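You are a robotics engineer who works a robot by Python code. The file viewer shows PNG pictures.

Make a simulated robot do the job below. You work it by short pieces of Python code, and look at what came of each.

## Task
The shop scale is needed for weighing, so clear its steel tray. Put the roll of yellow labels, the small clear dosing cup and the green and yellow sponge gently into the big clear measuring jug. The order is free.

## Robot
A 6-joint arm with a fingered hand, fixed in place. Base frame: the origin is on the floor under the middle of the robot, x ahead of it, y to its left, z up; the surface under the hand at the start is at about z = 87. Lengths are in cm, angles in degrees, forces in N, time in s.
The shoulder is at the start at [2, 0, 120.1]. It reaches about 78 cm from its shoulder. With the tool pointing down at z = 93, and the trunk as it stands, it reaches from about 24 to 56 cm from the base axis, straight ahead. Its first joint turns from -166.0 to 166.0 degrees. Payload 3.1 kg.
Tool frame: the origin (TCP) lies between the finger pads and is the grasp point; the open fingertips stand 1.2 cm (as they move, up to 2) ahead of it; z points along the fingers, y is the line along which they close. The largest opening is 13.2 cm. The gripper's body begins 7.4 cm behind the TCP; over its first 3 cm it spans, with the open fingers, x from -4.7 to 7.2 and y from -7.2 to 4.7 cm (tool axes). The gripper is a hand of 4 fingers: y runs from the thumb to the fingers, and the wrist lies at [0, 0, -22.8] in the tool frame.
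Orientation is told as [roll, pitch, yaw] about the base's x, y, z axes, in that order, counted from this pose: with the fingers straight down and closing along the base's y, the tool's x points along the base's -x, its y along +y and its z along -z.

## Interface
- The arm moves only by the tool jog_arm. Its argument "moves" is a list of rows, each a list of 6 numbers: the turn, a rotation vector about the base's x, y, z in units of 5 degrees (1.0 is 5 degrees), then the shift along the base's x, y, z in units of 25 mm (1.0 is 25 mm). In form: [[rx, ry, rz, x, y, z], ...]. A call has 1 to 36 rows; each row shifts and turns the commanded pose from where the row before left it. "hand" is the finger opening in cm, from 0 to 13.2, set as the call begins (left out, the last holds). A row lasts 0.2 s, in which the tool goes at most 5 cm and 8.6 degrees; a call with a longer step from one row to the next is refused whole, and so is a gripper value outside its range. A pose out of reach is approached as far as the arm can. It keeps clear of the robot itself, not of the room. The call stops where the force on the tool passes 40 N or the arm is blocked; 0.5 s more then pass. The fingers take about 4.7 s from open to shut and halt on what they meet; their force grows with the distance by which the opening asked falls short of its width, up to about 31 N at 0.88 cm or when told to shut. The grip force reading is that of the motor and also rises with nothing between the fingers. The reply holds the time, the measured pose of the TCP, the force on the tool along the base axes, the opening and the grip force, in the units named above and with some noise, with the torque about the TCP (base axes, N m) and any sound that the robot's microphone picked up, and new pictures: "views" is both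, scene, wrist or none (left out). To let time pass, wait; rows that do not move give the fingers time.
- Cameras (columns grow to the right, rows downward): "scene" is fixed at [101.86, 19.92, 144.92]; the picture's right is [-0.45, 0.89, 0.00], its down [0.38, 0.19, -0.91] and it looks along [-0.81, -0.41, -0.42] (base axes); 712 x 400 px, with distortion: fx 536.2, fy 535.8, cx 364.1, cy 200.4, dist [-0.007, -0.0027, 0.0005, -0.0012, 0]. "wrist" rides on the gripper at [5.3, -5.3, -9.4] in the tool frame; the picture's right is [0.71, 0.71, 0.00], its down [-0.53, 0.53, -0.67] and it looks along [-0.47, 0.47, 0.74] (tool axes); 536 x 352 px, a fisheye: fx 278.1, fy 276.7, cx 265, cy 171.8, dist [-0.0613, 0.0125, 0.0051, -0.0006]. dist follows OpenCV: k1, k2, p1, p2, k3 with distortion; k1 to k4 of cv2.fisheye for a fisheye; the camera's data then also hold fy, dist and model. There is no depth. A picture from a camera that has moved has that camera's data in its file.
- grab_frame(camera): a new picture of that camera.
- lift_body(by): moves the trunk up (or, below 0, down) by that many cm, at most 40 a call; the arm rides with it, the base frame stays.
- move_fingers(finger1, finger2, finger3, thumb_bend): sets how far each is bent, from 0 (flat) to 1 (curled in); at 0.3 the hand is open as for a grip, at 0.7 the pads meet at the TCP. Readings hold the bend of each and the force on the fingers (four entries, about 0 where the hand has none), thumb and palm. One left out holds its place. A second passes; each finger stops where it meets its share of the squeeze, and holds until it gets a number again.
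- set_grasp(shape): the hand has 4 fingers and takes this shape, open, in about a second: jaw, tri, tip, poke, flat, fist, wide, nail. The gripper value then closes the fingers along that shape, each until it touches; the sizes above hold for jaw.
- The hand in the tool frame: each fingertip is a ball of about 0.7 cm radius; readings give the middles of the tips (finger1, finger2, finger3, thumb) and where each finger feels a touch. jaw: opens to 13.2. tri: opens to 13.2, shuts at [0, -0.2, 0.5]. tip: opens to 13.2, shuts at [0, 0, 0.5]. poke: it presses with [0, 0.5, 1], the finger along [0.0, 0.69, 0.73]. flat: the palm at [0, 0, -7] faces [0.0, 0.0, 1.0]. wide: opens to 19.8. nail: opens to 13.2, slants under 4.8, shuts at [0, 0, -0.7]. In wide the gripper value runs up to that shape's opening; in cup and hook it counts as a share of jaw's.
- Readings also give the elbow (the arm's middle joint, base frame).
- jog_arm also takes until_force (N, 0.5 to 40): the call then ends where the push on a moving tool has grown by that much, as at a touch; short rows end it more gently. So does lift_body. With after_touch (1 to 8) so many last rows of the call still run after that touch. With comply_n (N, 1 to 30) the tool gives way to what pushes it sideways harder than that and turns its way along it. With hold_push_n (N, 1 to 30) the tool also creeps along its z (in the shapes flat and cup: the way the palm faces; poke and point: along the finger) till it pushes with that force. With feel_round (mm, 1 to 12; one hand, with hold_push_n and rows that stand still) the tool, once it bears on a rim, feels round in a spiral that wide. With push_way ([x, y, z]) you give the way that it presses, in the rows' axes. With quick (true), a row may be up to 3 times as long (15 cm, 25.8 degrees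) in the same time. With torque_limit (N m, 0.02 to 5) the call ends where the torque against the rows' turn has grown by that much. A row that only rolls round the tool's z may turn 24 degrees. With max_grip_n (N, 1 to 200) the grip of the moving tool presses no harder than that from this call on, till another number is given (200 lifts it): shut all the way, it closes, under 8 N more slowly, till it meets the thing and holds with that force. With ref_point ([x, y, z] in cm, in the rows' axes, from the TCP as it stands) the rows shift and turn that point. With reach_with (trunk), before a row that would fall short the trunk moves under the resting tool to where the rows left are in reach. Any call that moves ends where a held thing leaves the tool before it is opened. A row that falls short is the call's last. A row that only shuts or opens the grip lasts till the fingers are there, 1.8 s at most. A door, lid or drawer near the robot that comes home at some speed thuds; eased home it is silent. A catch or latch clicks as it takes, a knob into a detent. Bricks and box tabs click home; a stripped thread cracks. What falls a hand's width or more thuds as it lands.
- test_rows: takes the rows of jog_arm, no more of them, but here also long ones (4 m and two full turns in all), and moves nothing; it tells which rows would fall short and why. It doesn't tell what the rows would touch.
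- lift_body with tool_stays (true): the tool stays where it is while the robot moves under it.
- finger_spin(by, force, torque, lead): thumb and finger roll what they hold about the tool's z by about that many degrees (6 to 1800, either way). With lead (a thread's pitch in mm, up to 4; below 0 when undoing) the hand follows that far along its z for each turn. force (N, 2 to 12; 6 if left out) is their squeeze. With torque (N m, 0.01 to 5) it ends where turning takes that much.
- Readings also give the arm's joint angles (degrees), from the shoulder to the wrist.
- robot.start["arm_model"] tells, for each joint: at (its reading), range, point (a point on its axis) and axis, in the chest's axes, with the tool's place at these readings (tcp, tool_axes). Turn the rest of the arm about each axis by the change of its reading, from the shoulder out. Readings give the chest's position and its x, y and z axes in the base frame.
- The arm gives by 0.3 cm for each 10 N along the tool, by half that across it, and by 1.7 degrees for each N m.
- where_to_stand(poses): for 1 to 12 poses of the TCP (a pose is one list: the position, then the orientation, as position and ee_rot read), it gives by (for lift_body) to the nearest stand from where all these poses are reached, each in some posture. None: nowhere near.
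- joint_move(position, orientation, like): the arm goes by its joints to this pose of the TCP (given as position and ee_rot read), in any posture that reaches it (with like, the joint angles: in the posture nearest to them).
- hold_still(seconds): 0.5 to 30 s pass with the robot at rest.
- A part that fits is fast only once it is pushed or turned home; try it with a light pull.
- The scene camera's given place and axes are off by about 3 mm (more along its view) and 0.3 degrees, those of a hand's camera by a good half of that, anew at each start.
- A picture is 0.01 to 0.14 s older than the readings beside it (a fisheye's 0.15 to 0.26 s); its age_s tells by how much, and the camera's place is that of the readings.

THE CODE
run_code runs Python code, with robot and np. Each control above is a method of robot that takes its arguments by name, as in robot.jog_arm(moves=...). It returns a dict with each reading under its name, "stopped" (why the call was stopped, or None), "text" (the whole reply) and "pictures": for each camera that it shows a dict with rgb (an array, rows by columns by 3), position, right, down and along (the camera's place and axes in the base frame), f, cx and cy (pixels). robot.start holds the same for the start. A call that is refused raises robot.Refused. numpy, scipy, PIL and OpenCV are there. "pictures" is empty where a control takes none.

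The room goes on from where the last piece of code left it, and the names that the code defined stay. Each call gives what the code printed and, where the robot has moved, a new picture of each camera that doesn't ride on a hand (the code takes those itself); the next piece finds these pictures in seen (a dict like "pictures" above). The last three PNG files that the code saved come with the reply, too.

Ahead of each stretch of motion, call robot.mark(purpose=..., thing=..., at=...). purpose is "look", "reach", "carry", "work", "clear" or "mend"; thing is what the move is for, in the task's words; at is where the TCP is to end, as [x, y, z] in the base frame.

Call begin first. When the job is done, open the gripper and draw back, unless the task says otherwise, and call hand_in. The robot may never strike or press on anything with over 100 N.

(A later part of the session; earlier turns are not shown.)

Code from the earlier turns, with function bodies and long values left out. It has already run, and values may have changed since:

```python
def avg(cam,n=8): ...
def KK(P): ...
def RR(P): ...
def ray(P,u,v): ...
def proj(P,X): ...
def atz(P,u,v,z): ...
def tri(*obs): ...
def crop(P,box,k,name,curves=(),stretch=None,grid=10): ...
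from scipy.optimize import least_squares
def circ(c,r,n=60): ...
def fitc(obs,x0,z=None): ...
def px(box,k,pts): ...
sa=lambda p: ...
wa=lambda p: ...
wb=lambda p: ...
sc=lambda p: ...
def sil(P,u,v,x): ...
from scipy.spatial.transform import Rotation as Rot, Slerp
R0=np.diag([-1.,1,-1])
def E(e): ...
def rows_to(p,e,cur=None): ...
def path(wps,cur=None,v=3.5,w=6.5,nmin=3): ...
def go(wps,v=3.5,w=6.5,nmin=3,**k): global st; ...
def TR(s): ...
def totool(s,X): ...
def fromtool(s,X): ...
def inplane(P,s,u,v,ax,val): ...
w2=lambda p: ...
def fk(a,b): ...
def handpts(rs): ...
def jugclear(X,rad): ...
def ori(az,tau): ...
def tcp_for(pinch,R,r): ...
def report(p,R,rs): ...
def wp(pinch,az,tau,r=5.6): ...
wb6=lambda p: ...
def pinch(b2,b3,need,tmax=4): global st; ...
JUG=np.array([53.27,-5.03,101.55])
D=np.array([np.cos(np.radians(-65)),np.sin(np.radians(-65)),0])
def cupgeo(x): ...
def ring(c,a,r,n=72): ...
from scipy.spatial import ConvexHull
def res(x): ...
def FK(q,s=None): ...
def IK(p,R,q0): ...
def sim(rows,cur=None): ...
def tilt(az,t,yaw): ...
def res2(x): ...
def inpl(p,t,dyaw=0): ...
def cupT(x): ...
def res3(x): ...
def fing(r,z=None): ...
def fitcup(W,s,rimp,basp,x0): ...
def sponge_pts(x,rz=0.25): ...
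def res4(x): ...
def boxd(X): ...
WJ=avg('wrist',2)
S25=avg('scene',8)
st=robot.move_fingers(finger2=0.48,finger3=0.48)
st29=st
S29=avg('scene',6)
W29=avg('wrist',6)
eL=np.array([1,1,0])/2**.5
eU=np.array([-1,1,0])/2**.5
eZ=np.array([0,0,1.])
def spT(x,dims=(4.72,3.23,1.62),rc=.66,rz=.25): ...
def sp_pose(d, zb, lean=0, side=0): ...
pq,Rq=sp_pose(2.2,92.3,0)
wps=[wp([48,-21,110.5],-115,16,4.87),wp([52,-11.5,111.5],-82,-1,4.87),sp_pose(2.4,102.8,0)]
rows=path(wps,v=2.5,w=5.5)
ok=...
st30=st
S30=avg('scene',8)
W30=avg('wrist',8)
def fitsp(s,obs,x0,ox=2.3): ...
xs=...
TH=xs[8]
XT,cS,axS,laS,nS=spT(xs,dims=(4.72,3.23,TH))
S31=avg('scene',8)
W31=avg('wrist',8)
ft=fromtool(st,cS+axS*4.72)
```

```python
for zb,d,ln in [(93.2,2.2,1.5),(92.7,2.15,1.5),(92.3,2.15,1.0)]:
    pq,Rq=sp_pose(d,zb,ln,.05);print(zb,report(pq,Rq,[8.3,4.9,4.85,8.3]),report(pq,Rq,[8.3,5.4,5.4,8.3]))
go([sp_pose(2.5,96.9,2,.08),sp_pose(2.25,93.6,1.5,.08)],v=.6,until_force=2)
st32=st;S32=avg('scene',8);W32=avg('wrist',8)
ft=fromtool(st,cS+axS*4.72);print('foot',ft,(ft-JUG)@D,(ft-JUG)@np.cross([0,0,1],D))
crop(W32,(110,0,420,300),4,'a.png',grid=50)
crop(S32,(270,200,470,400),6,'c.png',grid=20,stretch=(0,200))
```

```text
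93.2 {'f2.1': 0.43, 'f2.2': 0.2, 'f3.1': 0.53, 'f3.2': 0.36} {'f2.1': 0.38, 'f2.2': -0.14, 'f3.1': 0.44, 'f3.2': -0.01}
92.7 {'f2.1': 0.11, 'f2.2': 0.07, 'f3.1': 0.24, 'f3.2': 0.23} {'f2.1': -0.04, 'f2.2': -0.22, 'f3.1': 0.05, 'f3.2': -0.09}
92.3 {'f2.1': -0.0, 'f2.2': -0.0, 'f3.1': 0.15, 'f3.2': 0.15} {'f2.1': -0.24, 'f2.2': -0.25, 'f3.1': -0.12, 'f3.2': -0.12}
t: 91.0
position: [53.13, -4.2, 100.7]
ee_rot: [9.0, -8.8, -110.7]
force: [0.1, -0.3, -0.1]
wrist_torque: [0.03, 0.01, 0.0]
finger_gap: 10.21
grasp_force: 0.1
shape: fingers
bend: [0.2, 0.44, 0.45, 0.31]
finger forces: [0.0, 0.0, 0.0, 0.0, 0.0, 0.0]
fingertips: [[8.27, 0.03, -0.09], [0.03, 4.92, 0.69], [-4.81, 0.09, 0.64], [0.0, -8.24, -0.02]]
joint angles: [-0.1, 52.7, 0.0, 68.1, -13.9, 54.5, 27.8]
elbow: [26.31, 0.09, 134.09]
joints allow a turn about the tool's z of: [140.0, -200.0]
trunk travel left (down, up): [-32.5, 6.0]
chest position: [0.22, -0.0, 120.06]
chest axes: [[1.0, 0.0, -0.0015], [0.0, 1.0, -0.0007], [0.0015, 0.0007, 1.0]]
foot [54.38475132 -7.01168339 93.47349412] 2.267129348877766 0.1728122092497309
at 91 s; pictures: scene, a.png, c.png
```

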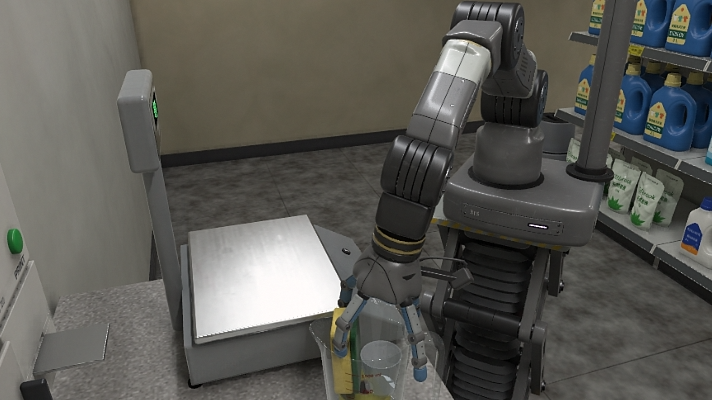

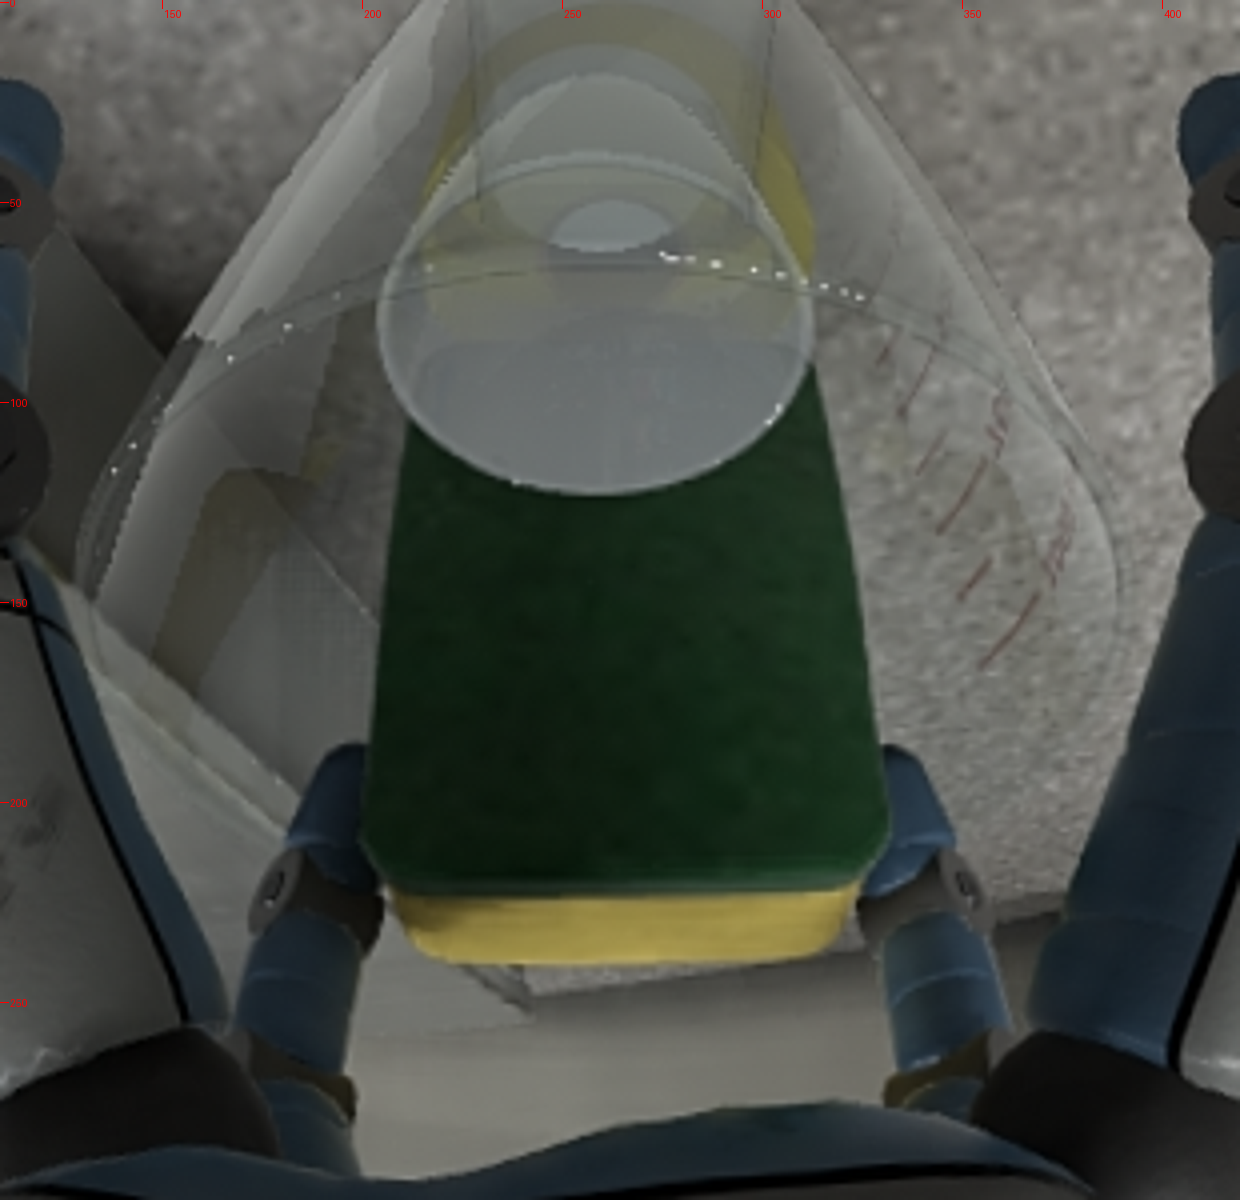

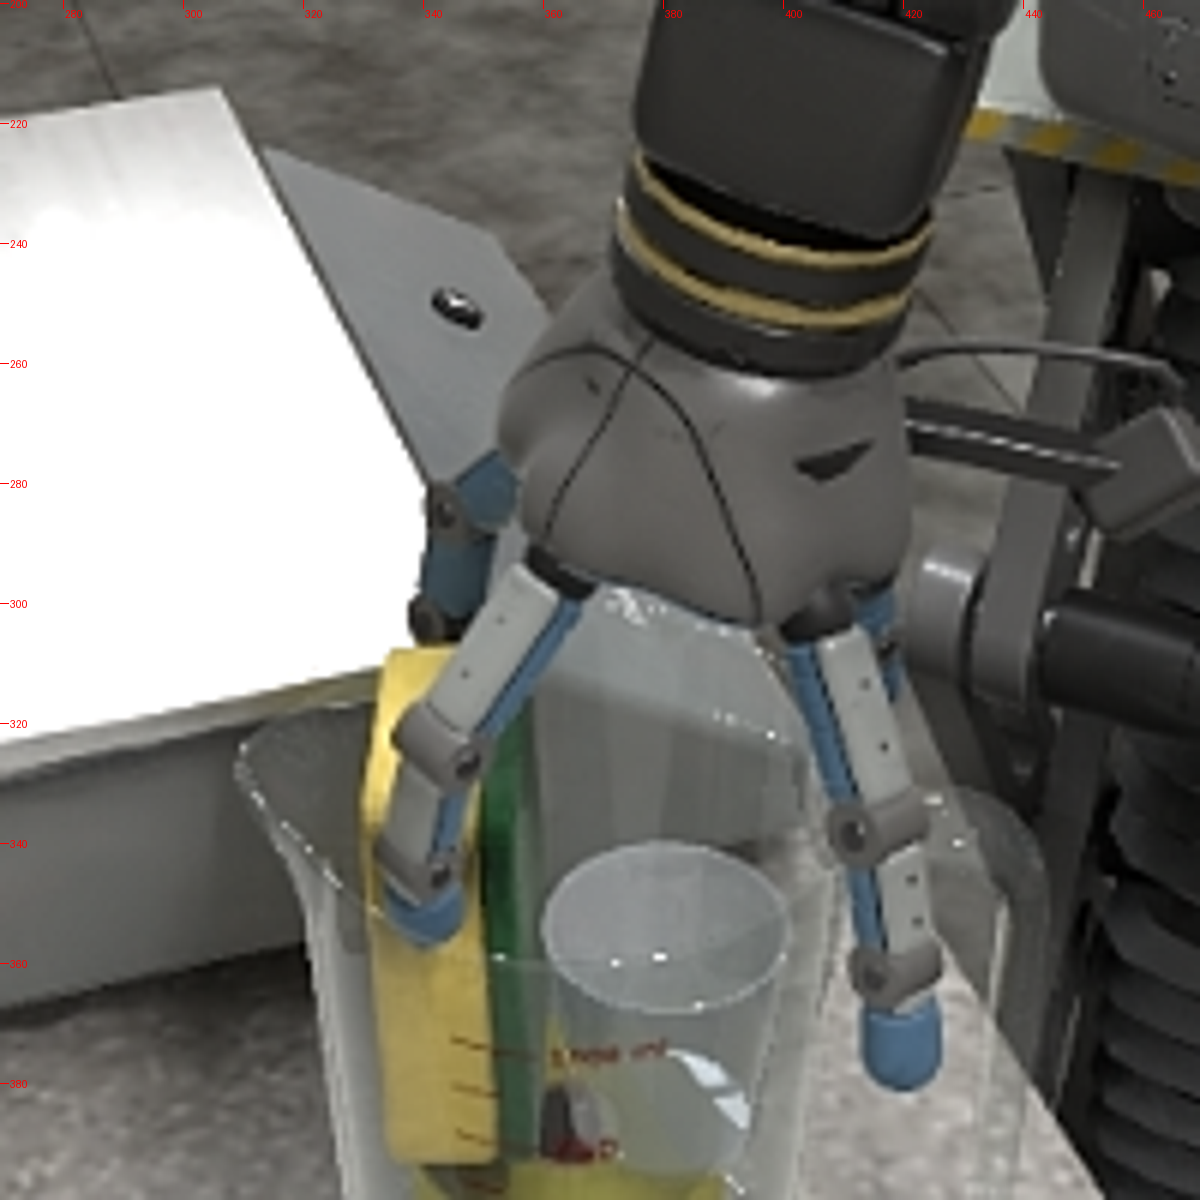

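```python
SD=np.cross([0,0,1],D)
Rq=sp_pose(2.2,92,1.0)[1]
go([(np.array(st['position'])-.23*SD-.12*D+[0,0,-1.0],Rq)],v=.3,until_force=1.8)
robot.mark(purpose='clear',thing='green and yellow sponge',at=[44,-8,120])
st=robot.move_fingers(finger2=0.412,finger3=0.412);print(st['text'])
st33=st;S33=avg('scene',8);W33=avg('wrist',8)
crop(W33,(110,0,420,300),4,'a.png',grid=50)
crop(S33,(270,200,470,400),6,'c.png',grid=20,stretch=(0,200))
```

```text
t: 92.5
position: [52.8, -4.24, 99.72]
ee_rot: [9.3, -9.2, -110.7]
force: [0.5, -0.7, 0.3]
wrist_torque: [-0.01, 0.0, 0.01]
finger_gap: 10.21
grasp_force: 0.0
shape: fingers
bend: [0.2, 0.44, 0.46, 0.31]
finger forces: [0.1, 0.0, 0.0, 0.1, 0.1, 0.0]
fingertips: [[8.27, 0.03, -0.09], [0.03, 4.92, 0.69], [-4.62, -0.02, 0.64], [0.0, -8.24, -0.02]]
joint angles: [-0.3, 53.0, 0.0, 69.9, -15.0, 52.4, 29.1]
elbow: [25.77, 0.09, 133.73]
joints allow a turn about the tool's z of: [140.0, -200.0]
trunk travel left (down, up): [-32.5, 6.0]
chest position: [0.22, -0.01, 120.06]
chest axes: [[1.0, 0.0, -0.0015], [0.0, 1.0, -0.0007], [0.0015, 0.0007, 1.0]]
t: 93.7
position: [52.8, -4.21, 99.76]
ee_rot: [9.4, -9.2, -110.7]
force: [-0.3, 1.5, 0.5]
mean force: [0.33, 0.69, 0.29]
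wrist_torque: [-0.02, -0.04, 0.02]
finger_gap: 10.22
grasp_force: 1.4
shape: fingers
bend: [0.2, 0.41, 0.4, 0.31]
finger forces: [0.0, 0.8, 1.3, 0.0, 0.0, 0.0]
fingertips: [[8.27, 0.03, -0.09], [-0.04, 5.44, 0.47], [-5.7, -0.04, 0.54], [0.0, -8.24, -0.02]]
touch: [-, [0.04, 6.77, -0.51], [-6.78, -0.27, -0.6], -]
joint angles: [-0.4, 52.9, 0.0, 70.0, -15.0, 52.3, 29.1]
elbow: [25.91, 0.33, 134.15]
trunk travel left (down, up): [-32.5, 6.0]
chest position: [0.21, 0.02, 120.07]
chest axes: [[1.0, 0.0, -0.0014], [0.0, 1.0, -0.0009], [0.0014, 0.0009, 1.0]]
at 94 s; pictures: scene, a.png, c.png
```

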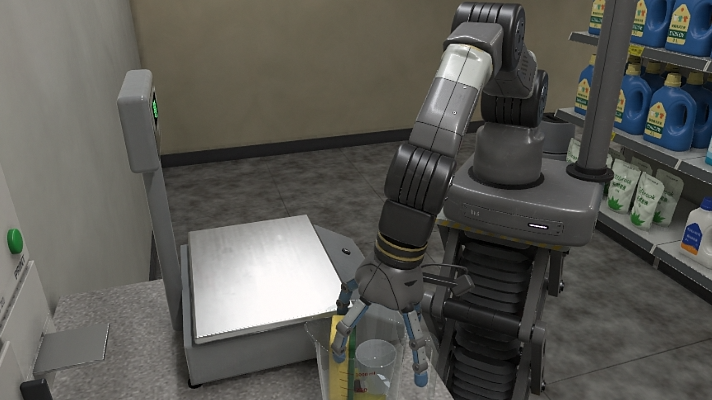

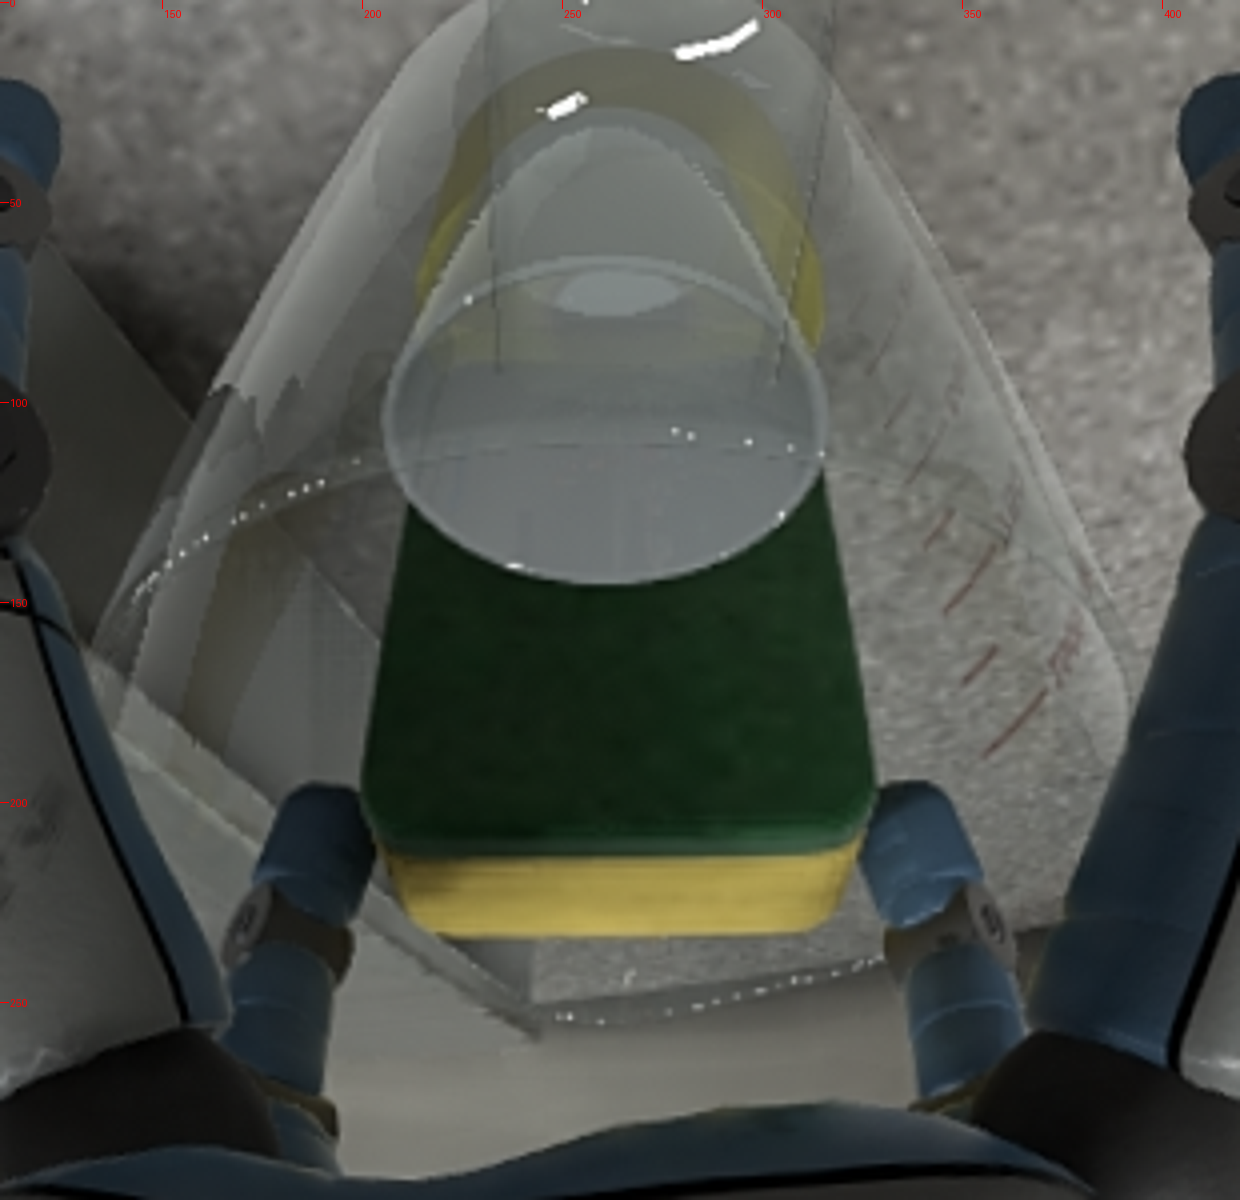

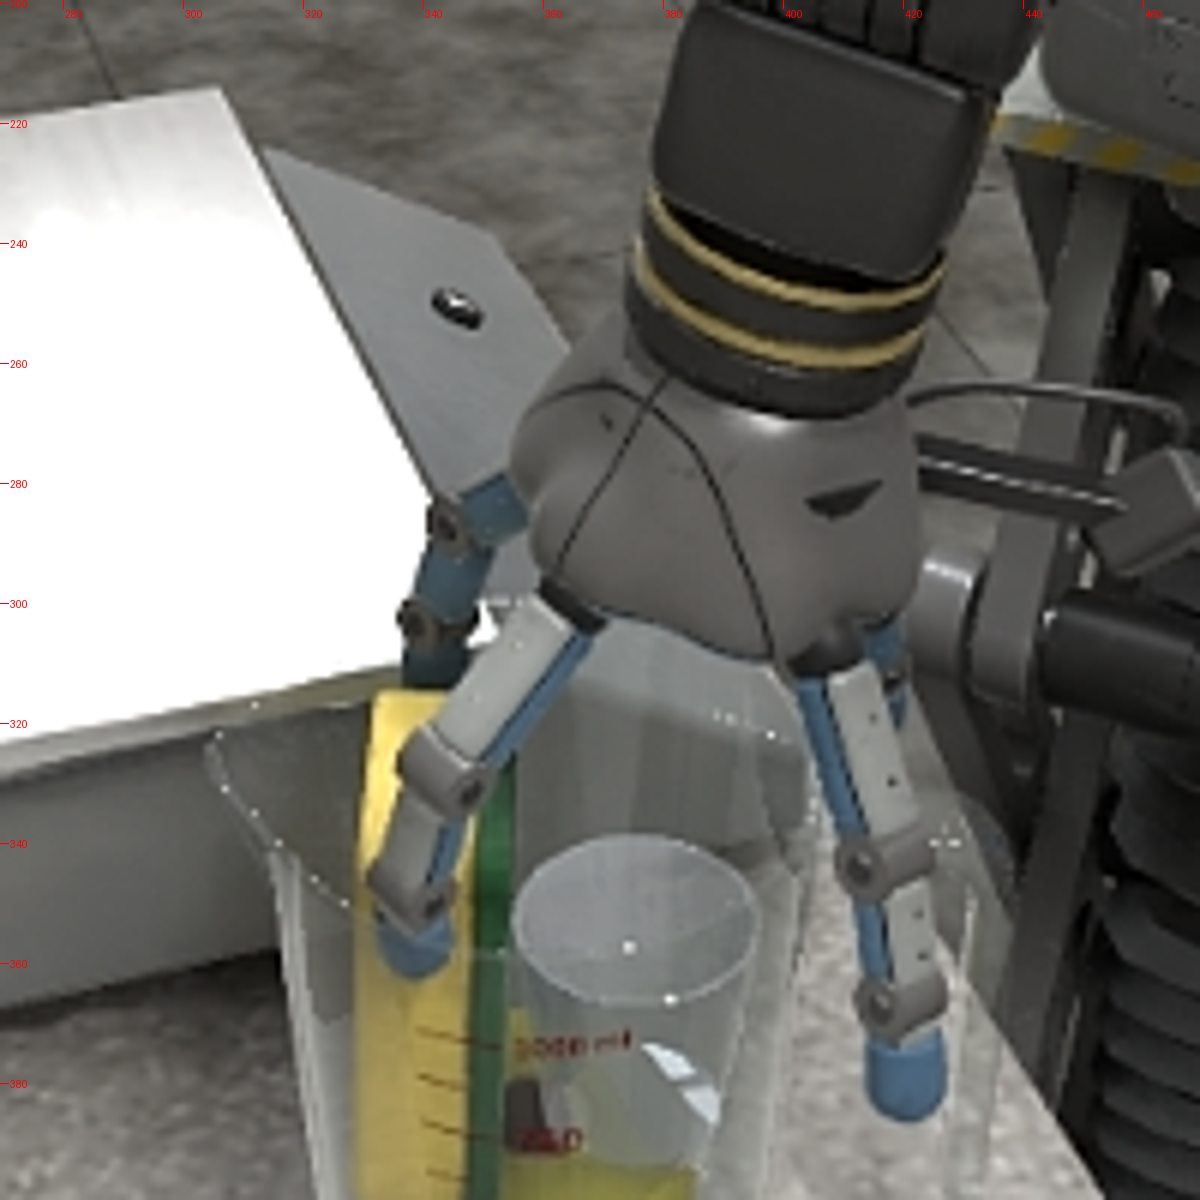

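```python
p0=np.array(st['position'])
rows=[[0,0,0]+list(v/2.5) for v in [-.15*D,-.2*D+[0,0,.05],-.2*D+[0,0,.1],-.2*D+[0,0,.2],-.15*D+[0,0,.4],-.05*D+[0,0,.6],np.array([0,0,.8]),np.array([0,0,1.0]),np.array([0,0,1.0]),np.array([0,0,.6])]]
st=robot.jog_arm(moves=rows);print(st['text'])
st34=st;S34=avg('scene',8);W34=avg('wrist',8)
crop(W34,(110,0,420,300),4,'a.png',grid=50,curves=[circ(JUG,5.9)])
crop(S34,(270,200,470,400),6,'c.png',grid=20,stretch=(0,200))
```

```text
t: 96.2
position: [52.52, -3.51, 104.53]
ee_rot: [9.3, -9.1, -110.7]
force: [-0.6, -0.7, -0.4]
wrist_torque: [0.02, 0.01, 0.01]
finger_gap: 10.21
grasp_force: 0.0
shape: fingers
bend: [0.2, 0.41, 0.41, 0.31]
finger forces: [0.0, 0.0, 0.0, 0.0, 0.0, 0.0]
fingertips: [[8.27, 0.03, -0.09], [-0.04, 5.44, 0.47], [-5.48, -0.01, 0.44], [0.0, -8.24, -0.02]]
joint angles: [-1.3, 47.5, 0.0, 69.7, -14.0, 58.0, 28.3]
elbow: [24.42, 0.66, 136.14]
joints allow a turn about the tool's z of: [140.0, -200.0]
trunk travel left (down, up): [-32.5, 6.0]
chest position: [0.2, -0.0, 120.07]
chest axes: [[1.0, 0.0, -0.0014], [0.0, 1.0, -0.0007], [0.0014, 0.0007, 1.0]]
at 96 s; pictures: scene, a.png, c.png
```

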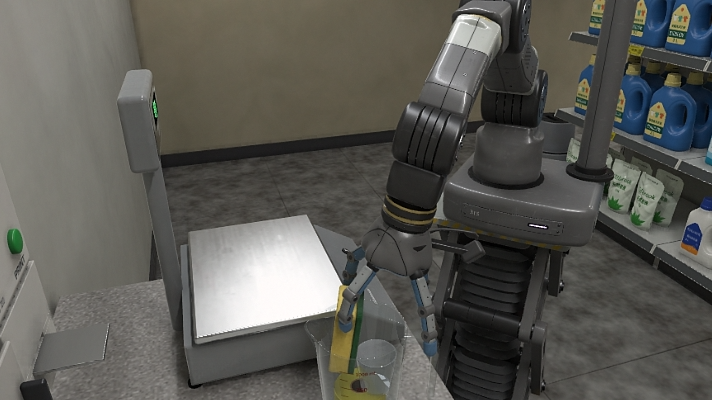

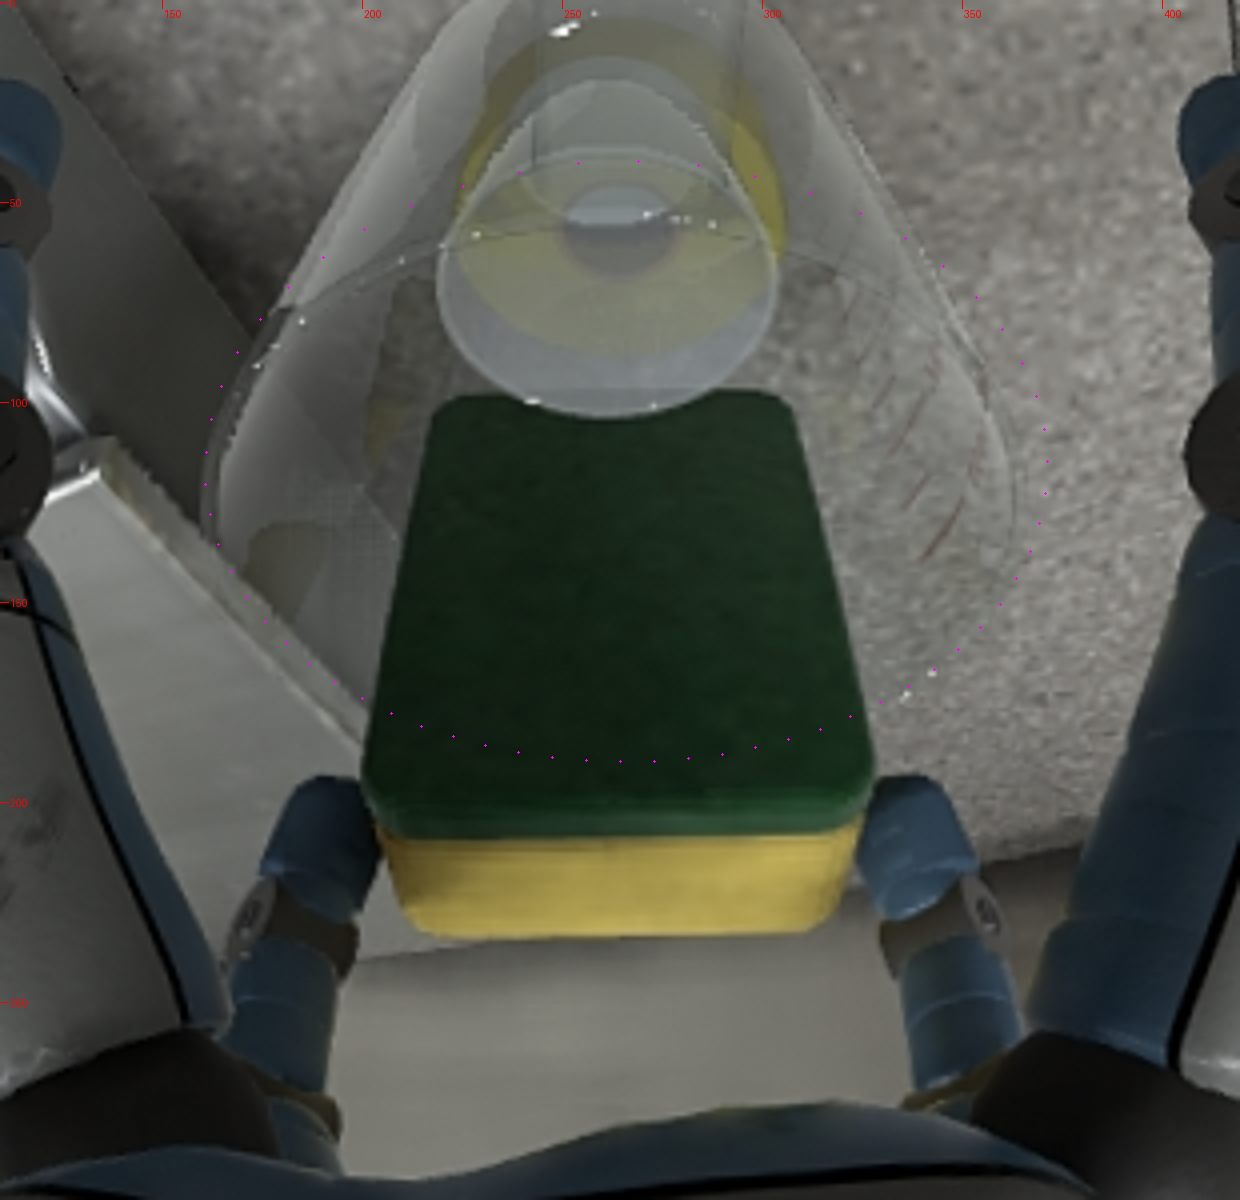

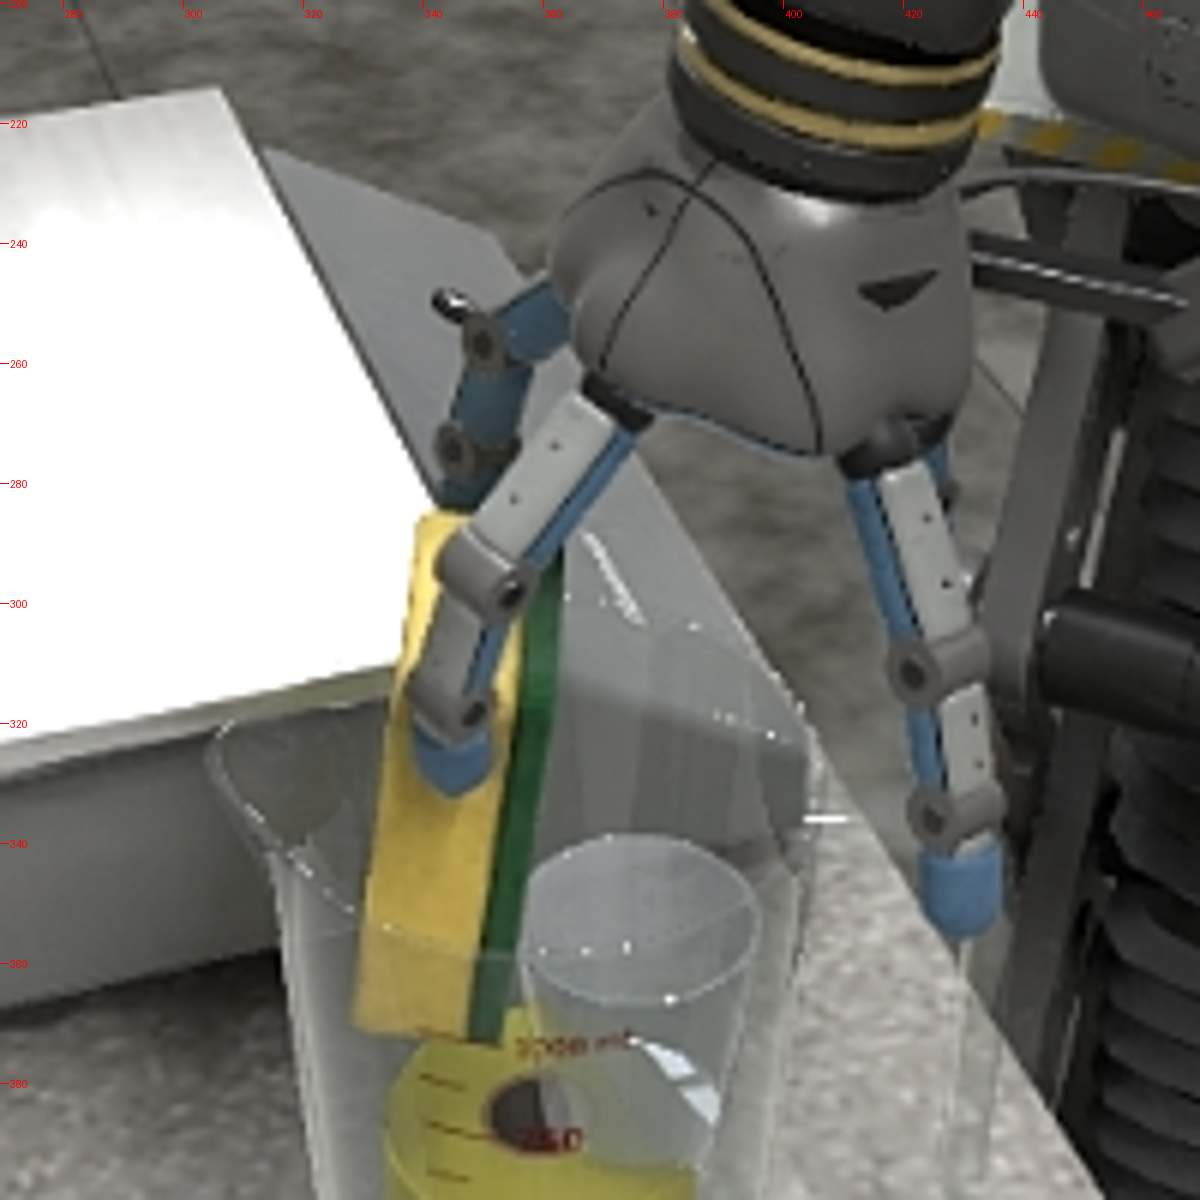

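```python
r_=fitc([(W34,px((110,0),4,[(198,520),(215,410),(285,305),(400,252),(475,228),(620,208),(715,218),(860,280),(975,375),(1018,500),(1010,580),(938,676),(910,699)]))],[53.3,-5.6,101.5,5.9],z=101.55);print(r_)
print('cup',fitc([(W34,px((110,0),4,[(436,285),(480,192),(605,146),(735,195),(779,285),(735,372),(605,419),(485,378)]))],[52.4,-3.7,97.35,2.7],z=97.35))
JUG0=JUG.copy();JUG=np.r_[r_[0][:2],101.55]
tp=fromtool(st,st['fingertips'])[1:3].mean(0);print(tp,(tp-JUG)@D,(tp-JUG)@SD)
def at_tip(d,z,tau):
    R=ori(-65,tau);return (np.r_[JUG[:2],z]+d*D-R.as_matrix()@R0@np.array([-2.74,2.72,.46]),R)
print('as before',report(np.array(st33['position']),E(st33['ee_rot']),[8.3,5.5,5.55,8.3]))
for d,z,tau in [(2.35,100.5,-13),(2.35,100.5,-24),(2.35,100.5,-30),(2.2,100.5,-28),(2.2,100.9,-28)]:
    print(d,z,tau,report(*at_tip(d,z,tau),[8.3,5.85,5.85,8.3]))
```

```text
(array([ 53.31,  -5.82, 101.55,   6.01]), array([-0.08, -0.02,  0.14, -0.03, -0.03,  0.04,  0.05, -0.07, -0.03,
       -0.05,  0.05,  0.01,  0.02,  0.  ]))
cup (array([52.45, -3.98, 97.35,  2.69]), array([-0.  , -0.  ,  0.01, -0.02,  0.02, -0.02,  0.01, -0.  ,  0.  ]))
[ 54.1312451   -7.03390961 104.95638049] 1.4472489050065294 0.23128046214980166
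as before {'f2.1': 0.05, 'f2.2': -0.03, 'f3.1': 0.36, 'f3.2': 0.32}
2.35 100.5 -13 {'f2.1': 0.28, 'f2.2': -0.1, 'f3.1': 0.29, 'f3.2': -0.08}
2.35 100.5 -24 {'f2.1': 0.37, 'f2.2': -0.05, 'f3.1': 0.39, 'f3.2': -0.02}
2.35 100.5 -30 {'f2.1': 0.41, 'f2.2': -0.04, 'f3.1': 0.42, 'f3.2': -0.02}
2.2 100.5 -28 {'f2.1': 0.44, 'f2.2': 0.04, 'f3.1': 0.46, 'f3.2': 0.06}
2.2 100.9 -28 {'f2.1': 0.74, 'f2.2': 0.07, 'f3.1': 0.76, 'f3.2': 0.09}
at 96 s; pictures: none, as the robot has not moved
```

```python
JUG=np.array([53.38,-5.72,101.55])
pf,Rf=at_tip(2.25,100.5,-22)
robot.mark(purpose='mend',thing='green and yellow sponge',at=pf.round(2).tolist())
go([at_tip(2.2,104.2,-14),at_tip(2.35,102.5,-17),(pf,Rf)],v=.55,w=1.5,until_force=2)
tp=fromtool(st,st['fingertips'])[1:3].mean(0);print(tp,(tp-JUG)@D,(tp-JUG)@SD)
st35=st;S35=avg('scene',8);W35=avg('wrist',8)
crop(W35,(110,0,420,300),4,'a.png',grid=50,curves=[circ(JUG,5.9)])
crop(S35,(270,200,470,400),6,'c.png',grid=20,stretch=(0,200))
```

```text
t: 99.5
position: [52.78, -4.34, 99.58]
ee_rot: [15.9, -15.1, -112.2]
force: [0.4, 0.3, -0.4]
wrist_torque: [0.01, 0.01, 0.0]
finger_gap: 10.21
grasp_force: 0.0
shape: fingers
bend: [0.2, 0.41, 0.41, 0.31]
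finger forces: [0.1, 0.1, 0.0, 0.0, 0.0, 0.1]
fingertips: [[8.27, 0.03, -0.09], [-0.04, 5.44, 0.47], [-5.48, -0.01, 0.44], [0.0, -8.24, -0.02]]
joint angles: [-4.0, 51.5, 0.0, 75.8, -27.7, 47.9, 42.1]
elbow: [25.56, 1.91, 134.69]
joints allow a turn about the tool's z of: [130.0, -210.0]
trunk travel left (down, up): [-32.5, 6.0]
chest position: [0.22, 0.02, 120.06]
chest axes: [[1.0, 0.0, -0.0015], [0.0, 1.0, -0.0009], [0.0015, 0.0009, 1.0]]
[ 54.33628308  -7.76700528 100.59462691] 2.25935952221894 0.0015849892079576402
at 100 s; pictures: scene, a.png, c.png
```

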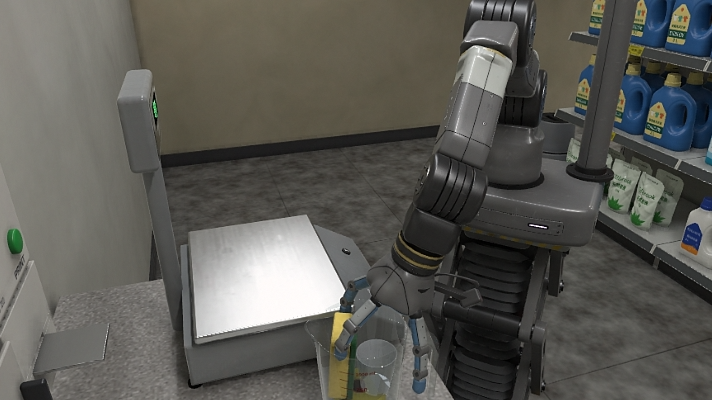

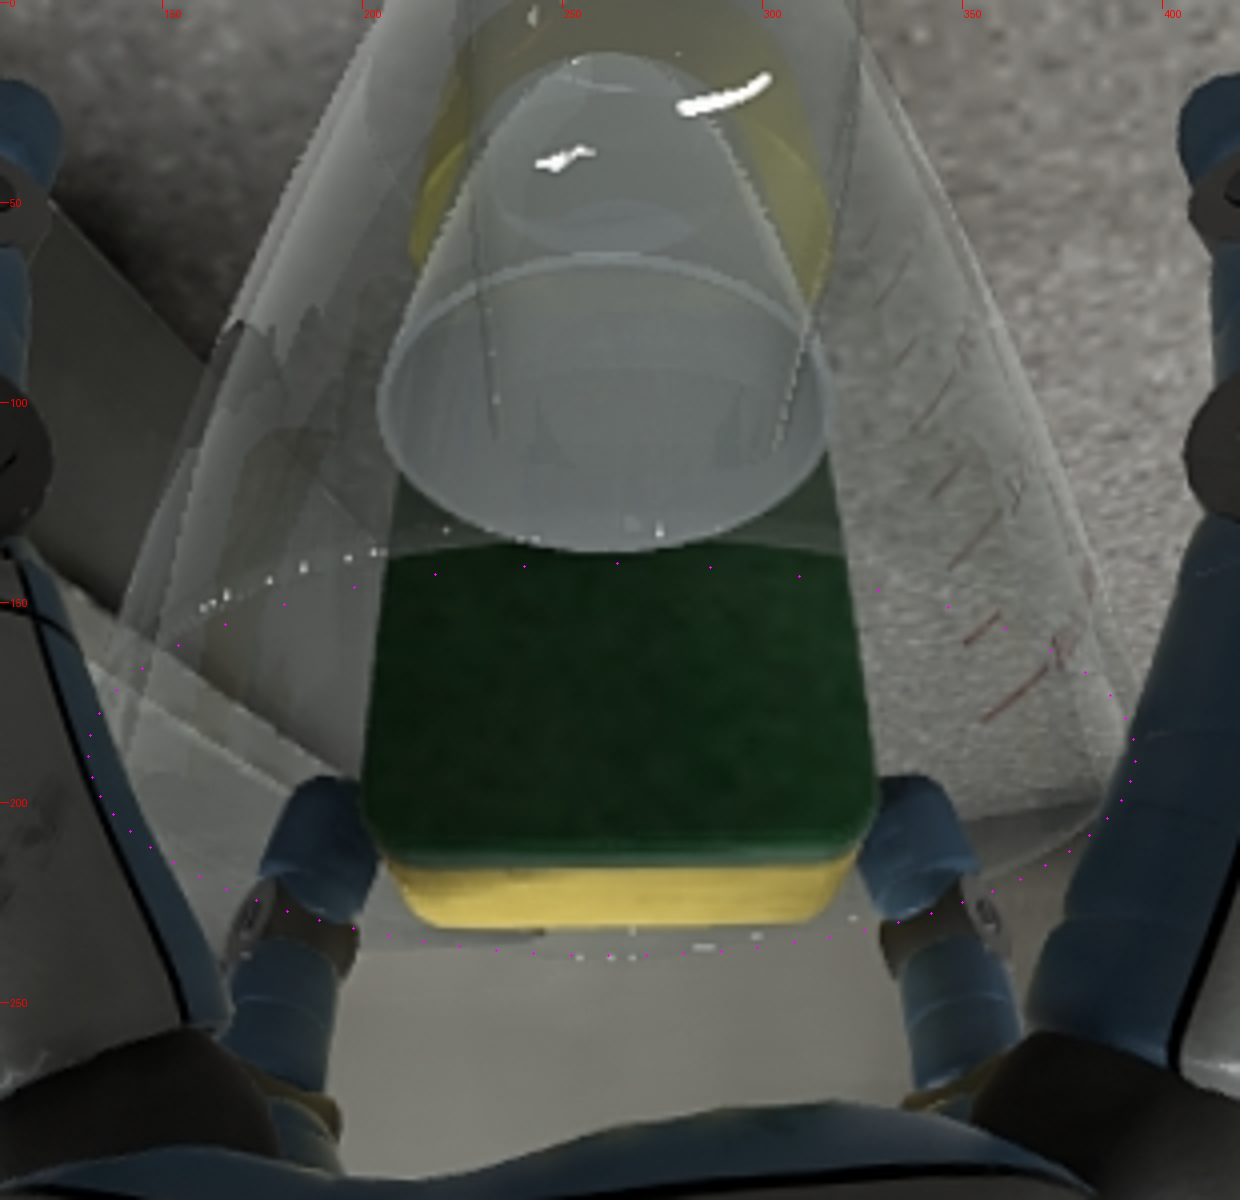

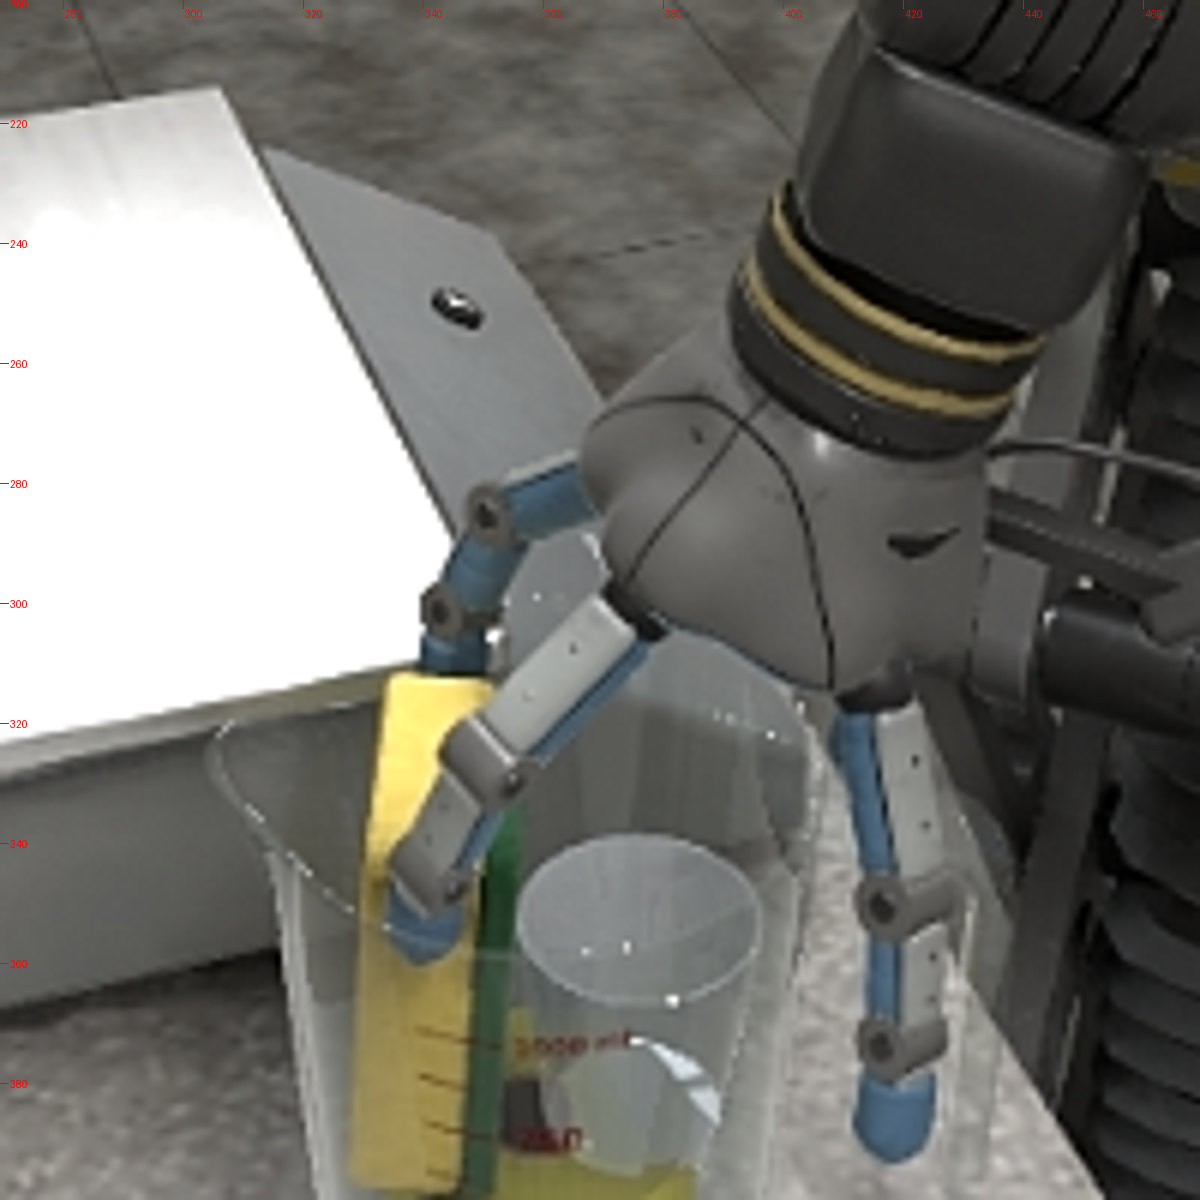

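```python
robot.mark(purpose='clear',thing='green and yellow sponge',at=[44,-8,120])
st=robot.move_fingers(finger2=0.385,finger3=0.385);print(st['text'])
st36=st;S36=avg('scene',8);W36=avg('wrist',8)
crop(W36,(110,0,420,300),4,'a.png',grid=50)
crop(S36,(270,200,470,400),6,'c.png',grid=20,stretch=(0,200))
```

```text
t: 100.4
position: [52.8, -4.28, 99.49]
ee_rot: [15.9, -15.1, -112.3]
force: [0.2, 0.3, 1.0]
mean force: [-0.23, -0.09, 0.14]
wrist_torque: [0.02, 0.0, 0.0]
finger_gap: 10.22
grasp_force: 1.0
shape: fingers
bend: [0.2, 0.39, 0.39, 0.3]
finger forces: [0.0, 1.0, 0.3, 0.0, 0.1, 0.1]
fingertips: [[8.27, 0.03, -0.09], [-0.02, 5.92, 0.5], [-5.77, 0.03, 0.5], [0.0, -8.24, -0.02]]
touch: [-, [0.41, 6.51, 0.59], [-6.52, -0.39, 0.55], -]
joint angles: [-4.0, 51.5, 0.0, 75.8, -27.8, 47.8, 42.1]
elbow: [25.4, 1.43, 134.49]
trunk travel left (down, up): [-32.5, 6.0]
chest position: [0.21, 0.01, 120.07]
chest axes: [[1.0, 0.0, -0.0014], [0.0, 1.0, -0.0008], [0.0014, 0.0008, 1.0]]
at 100 s; pictures: scene, a.png, c.png
```

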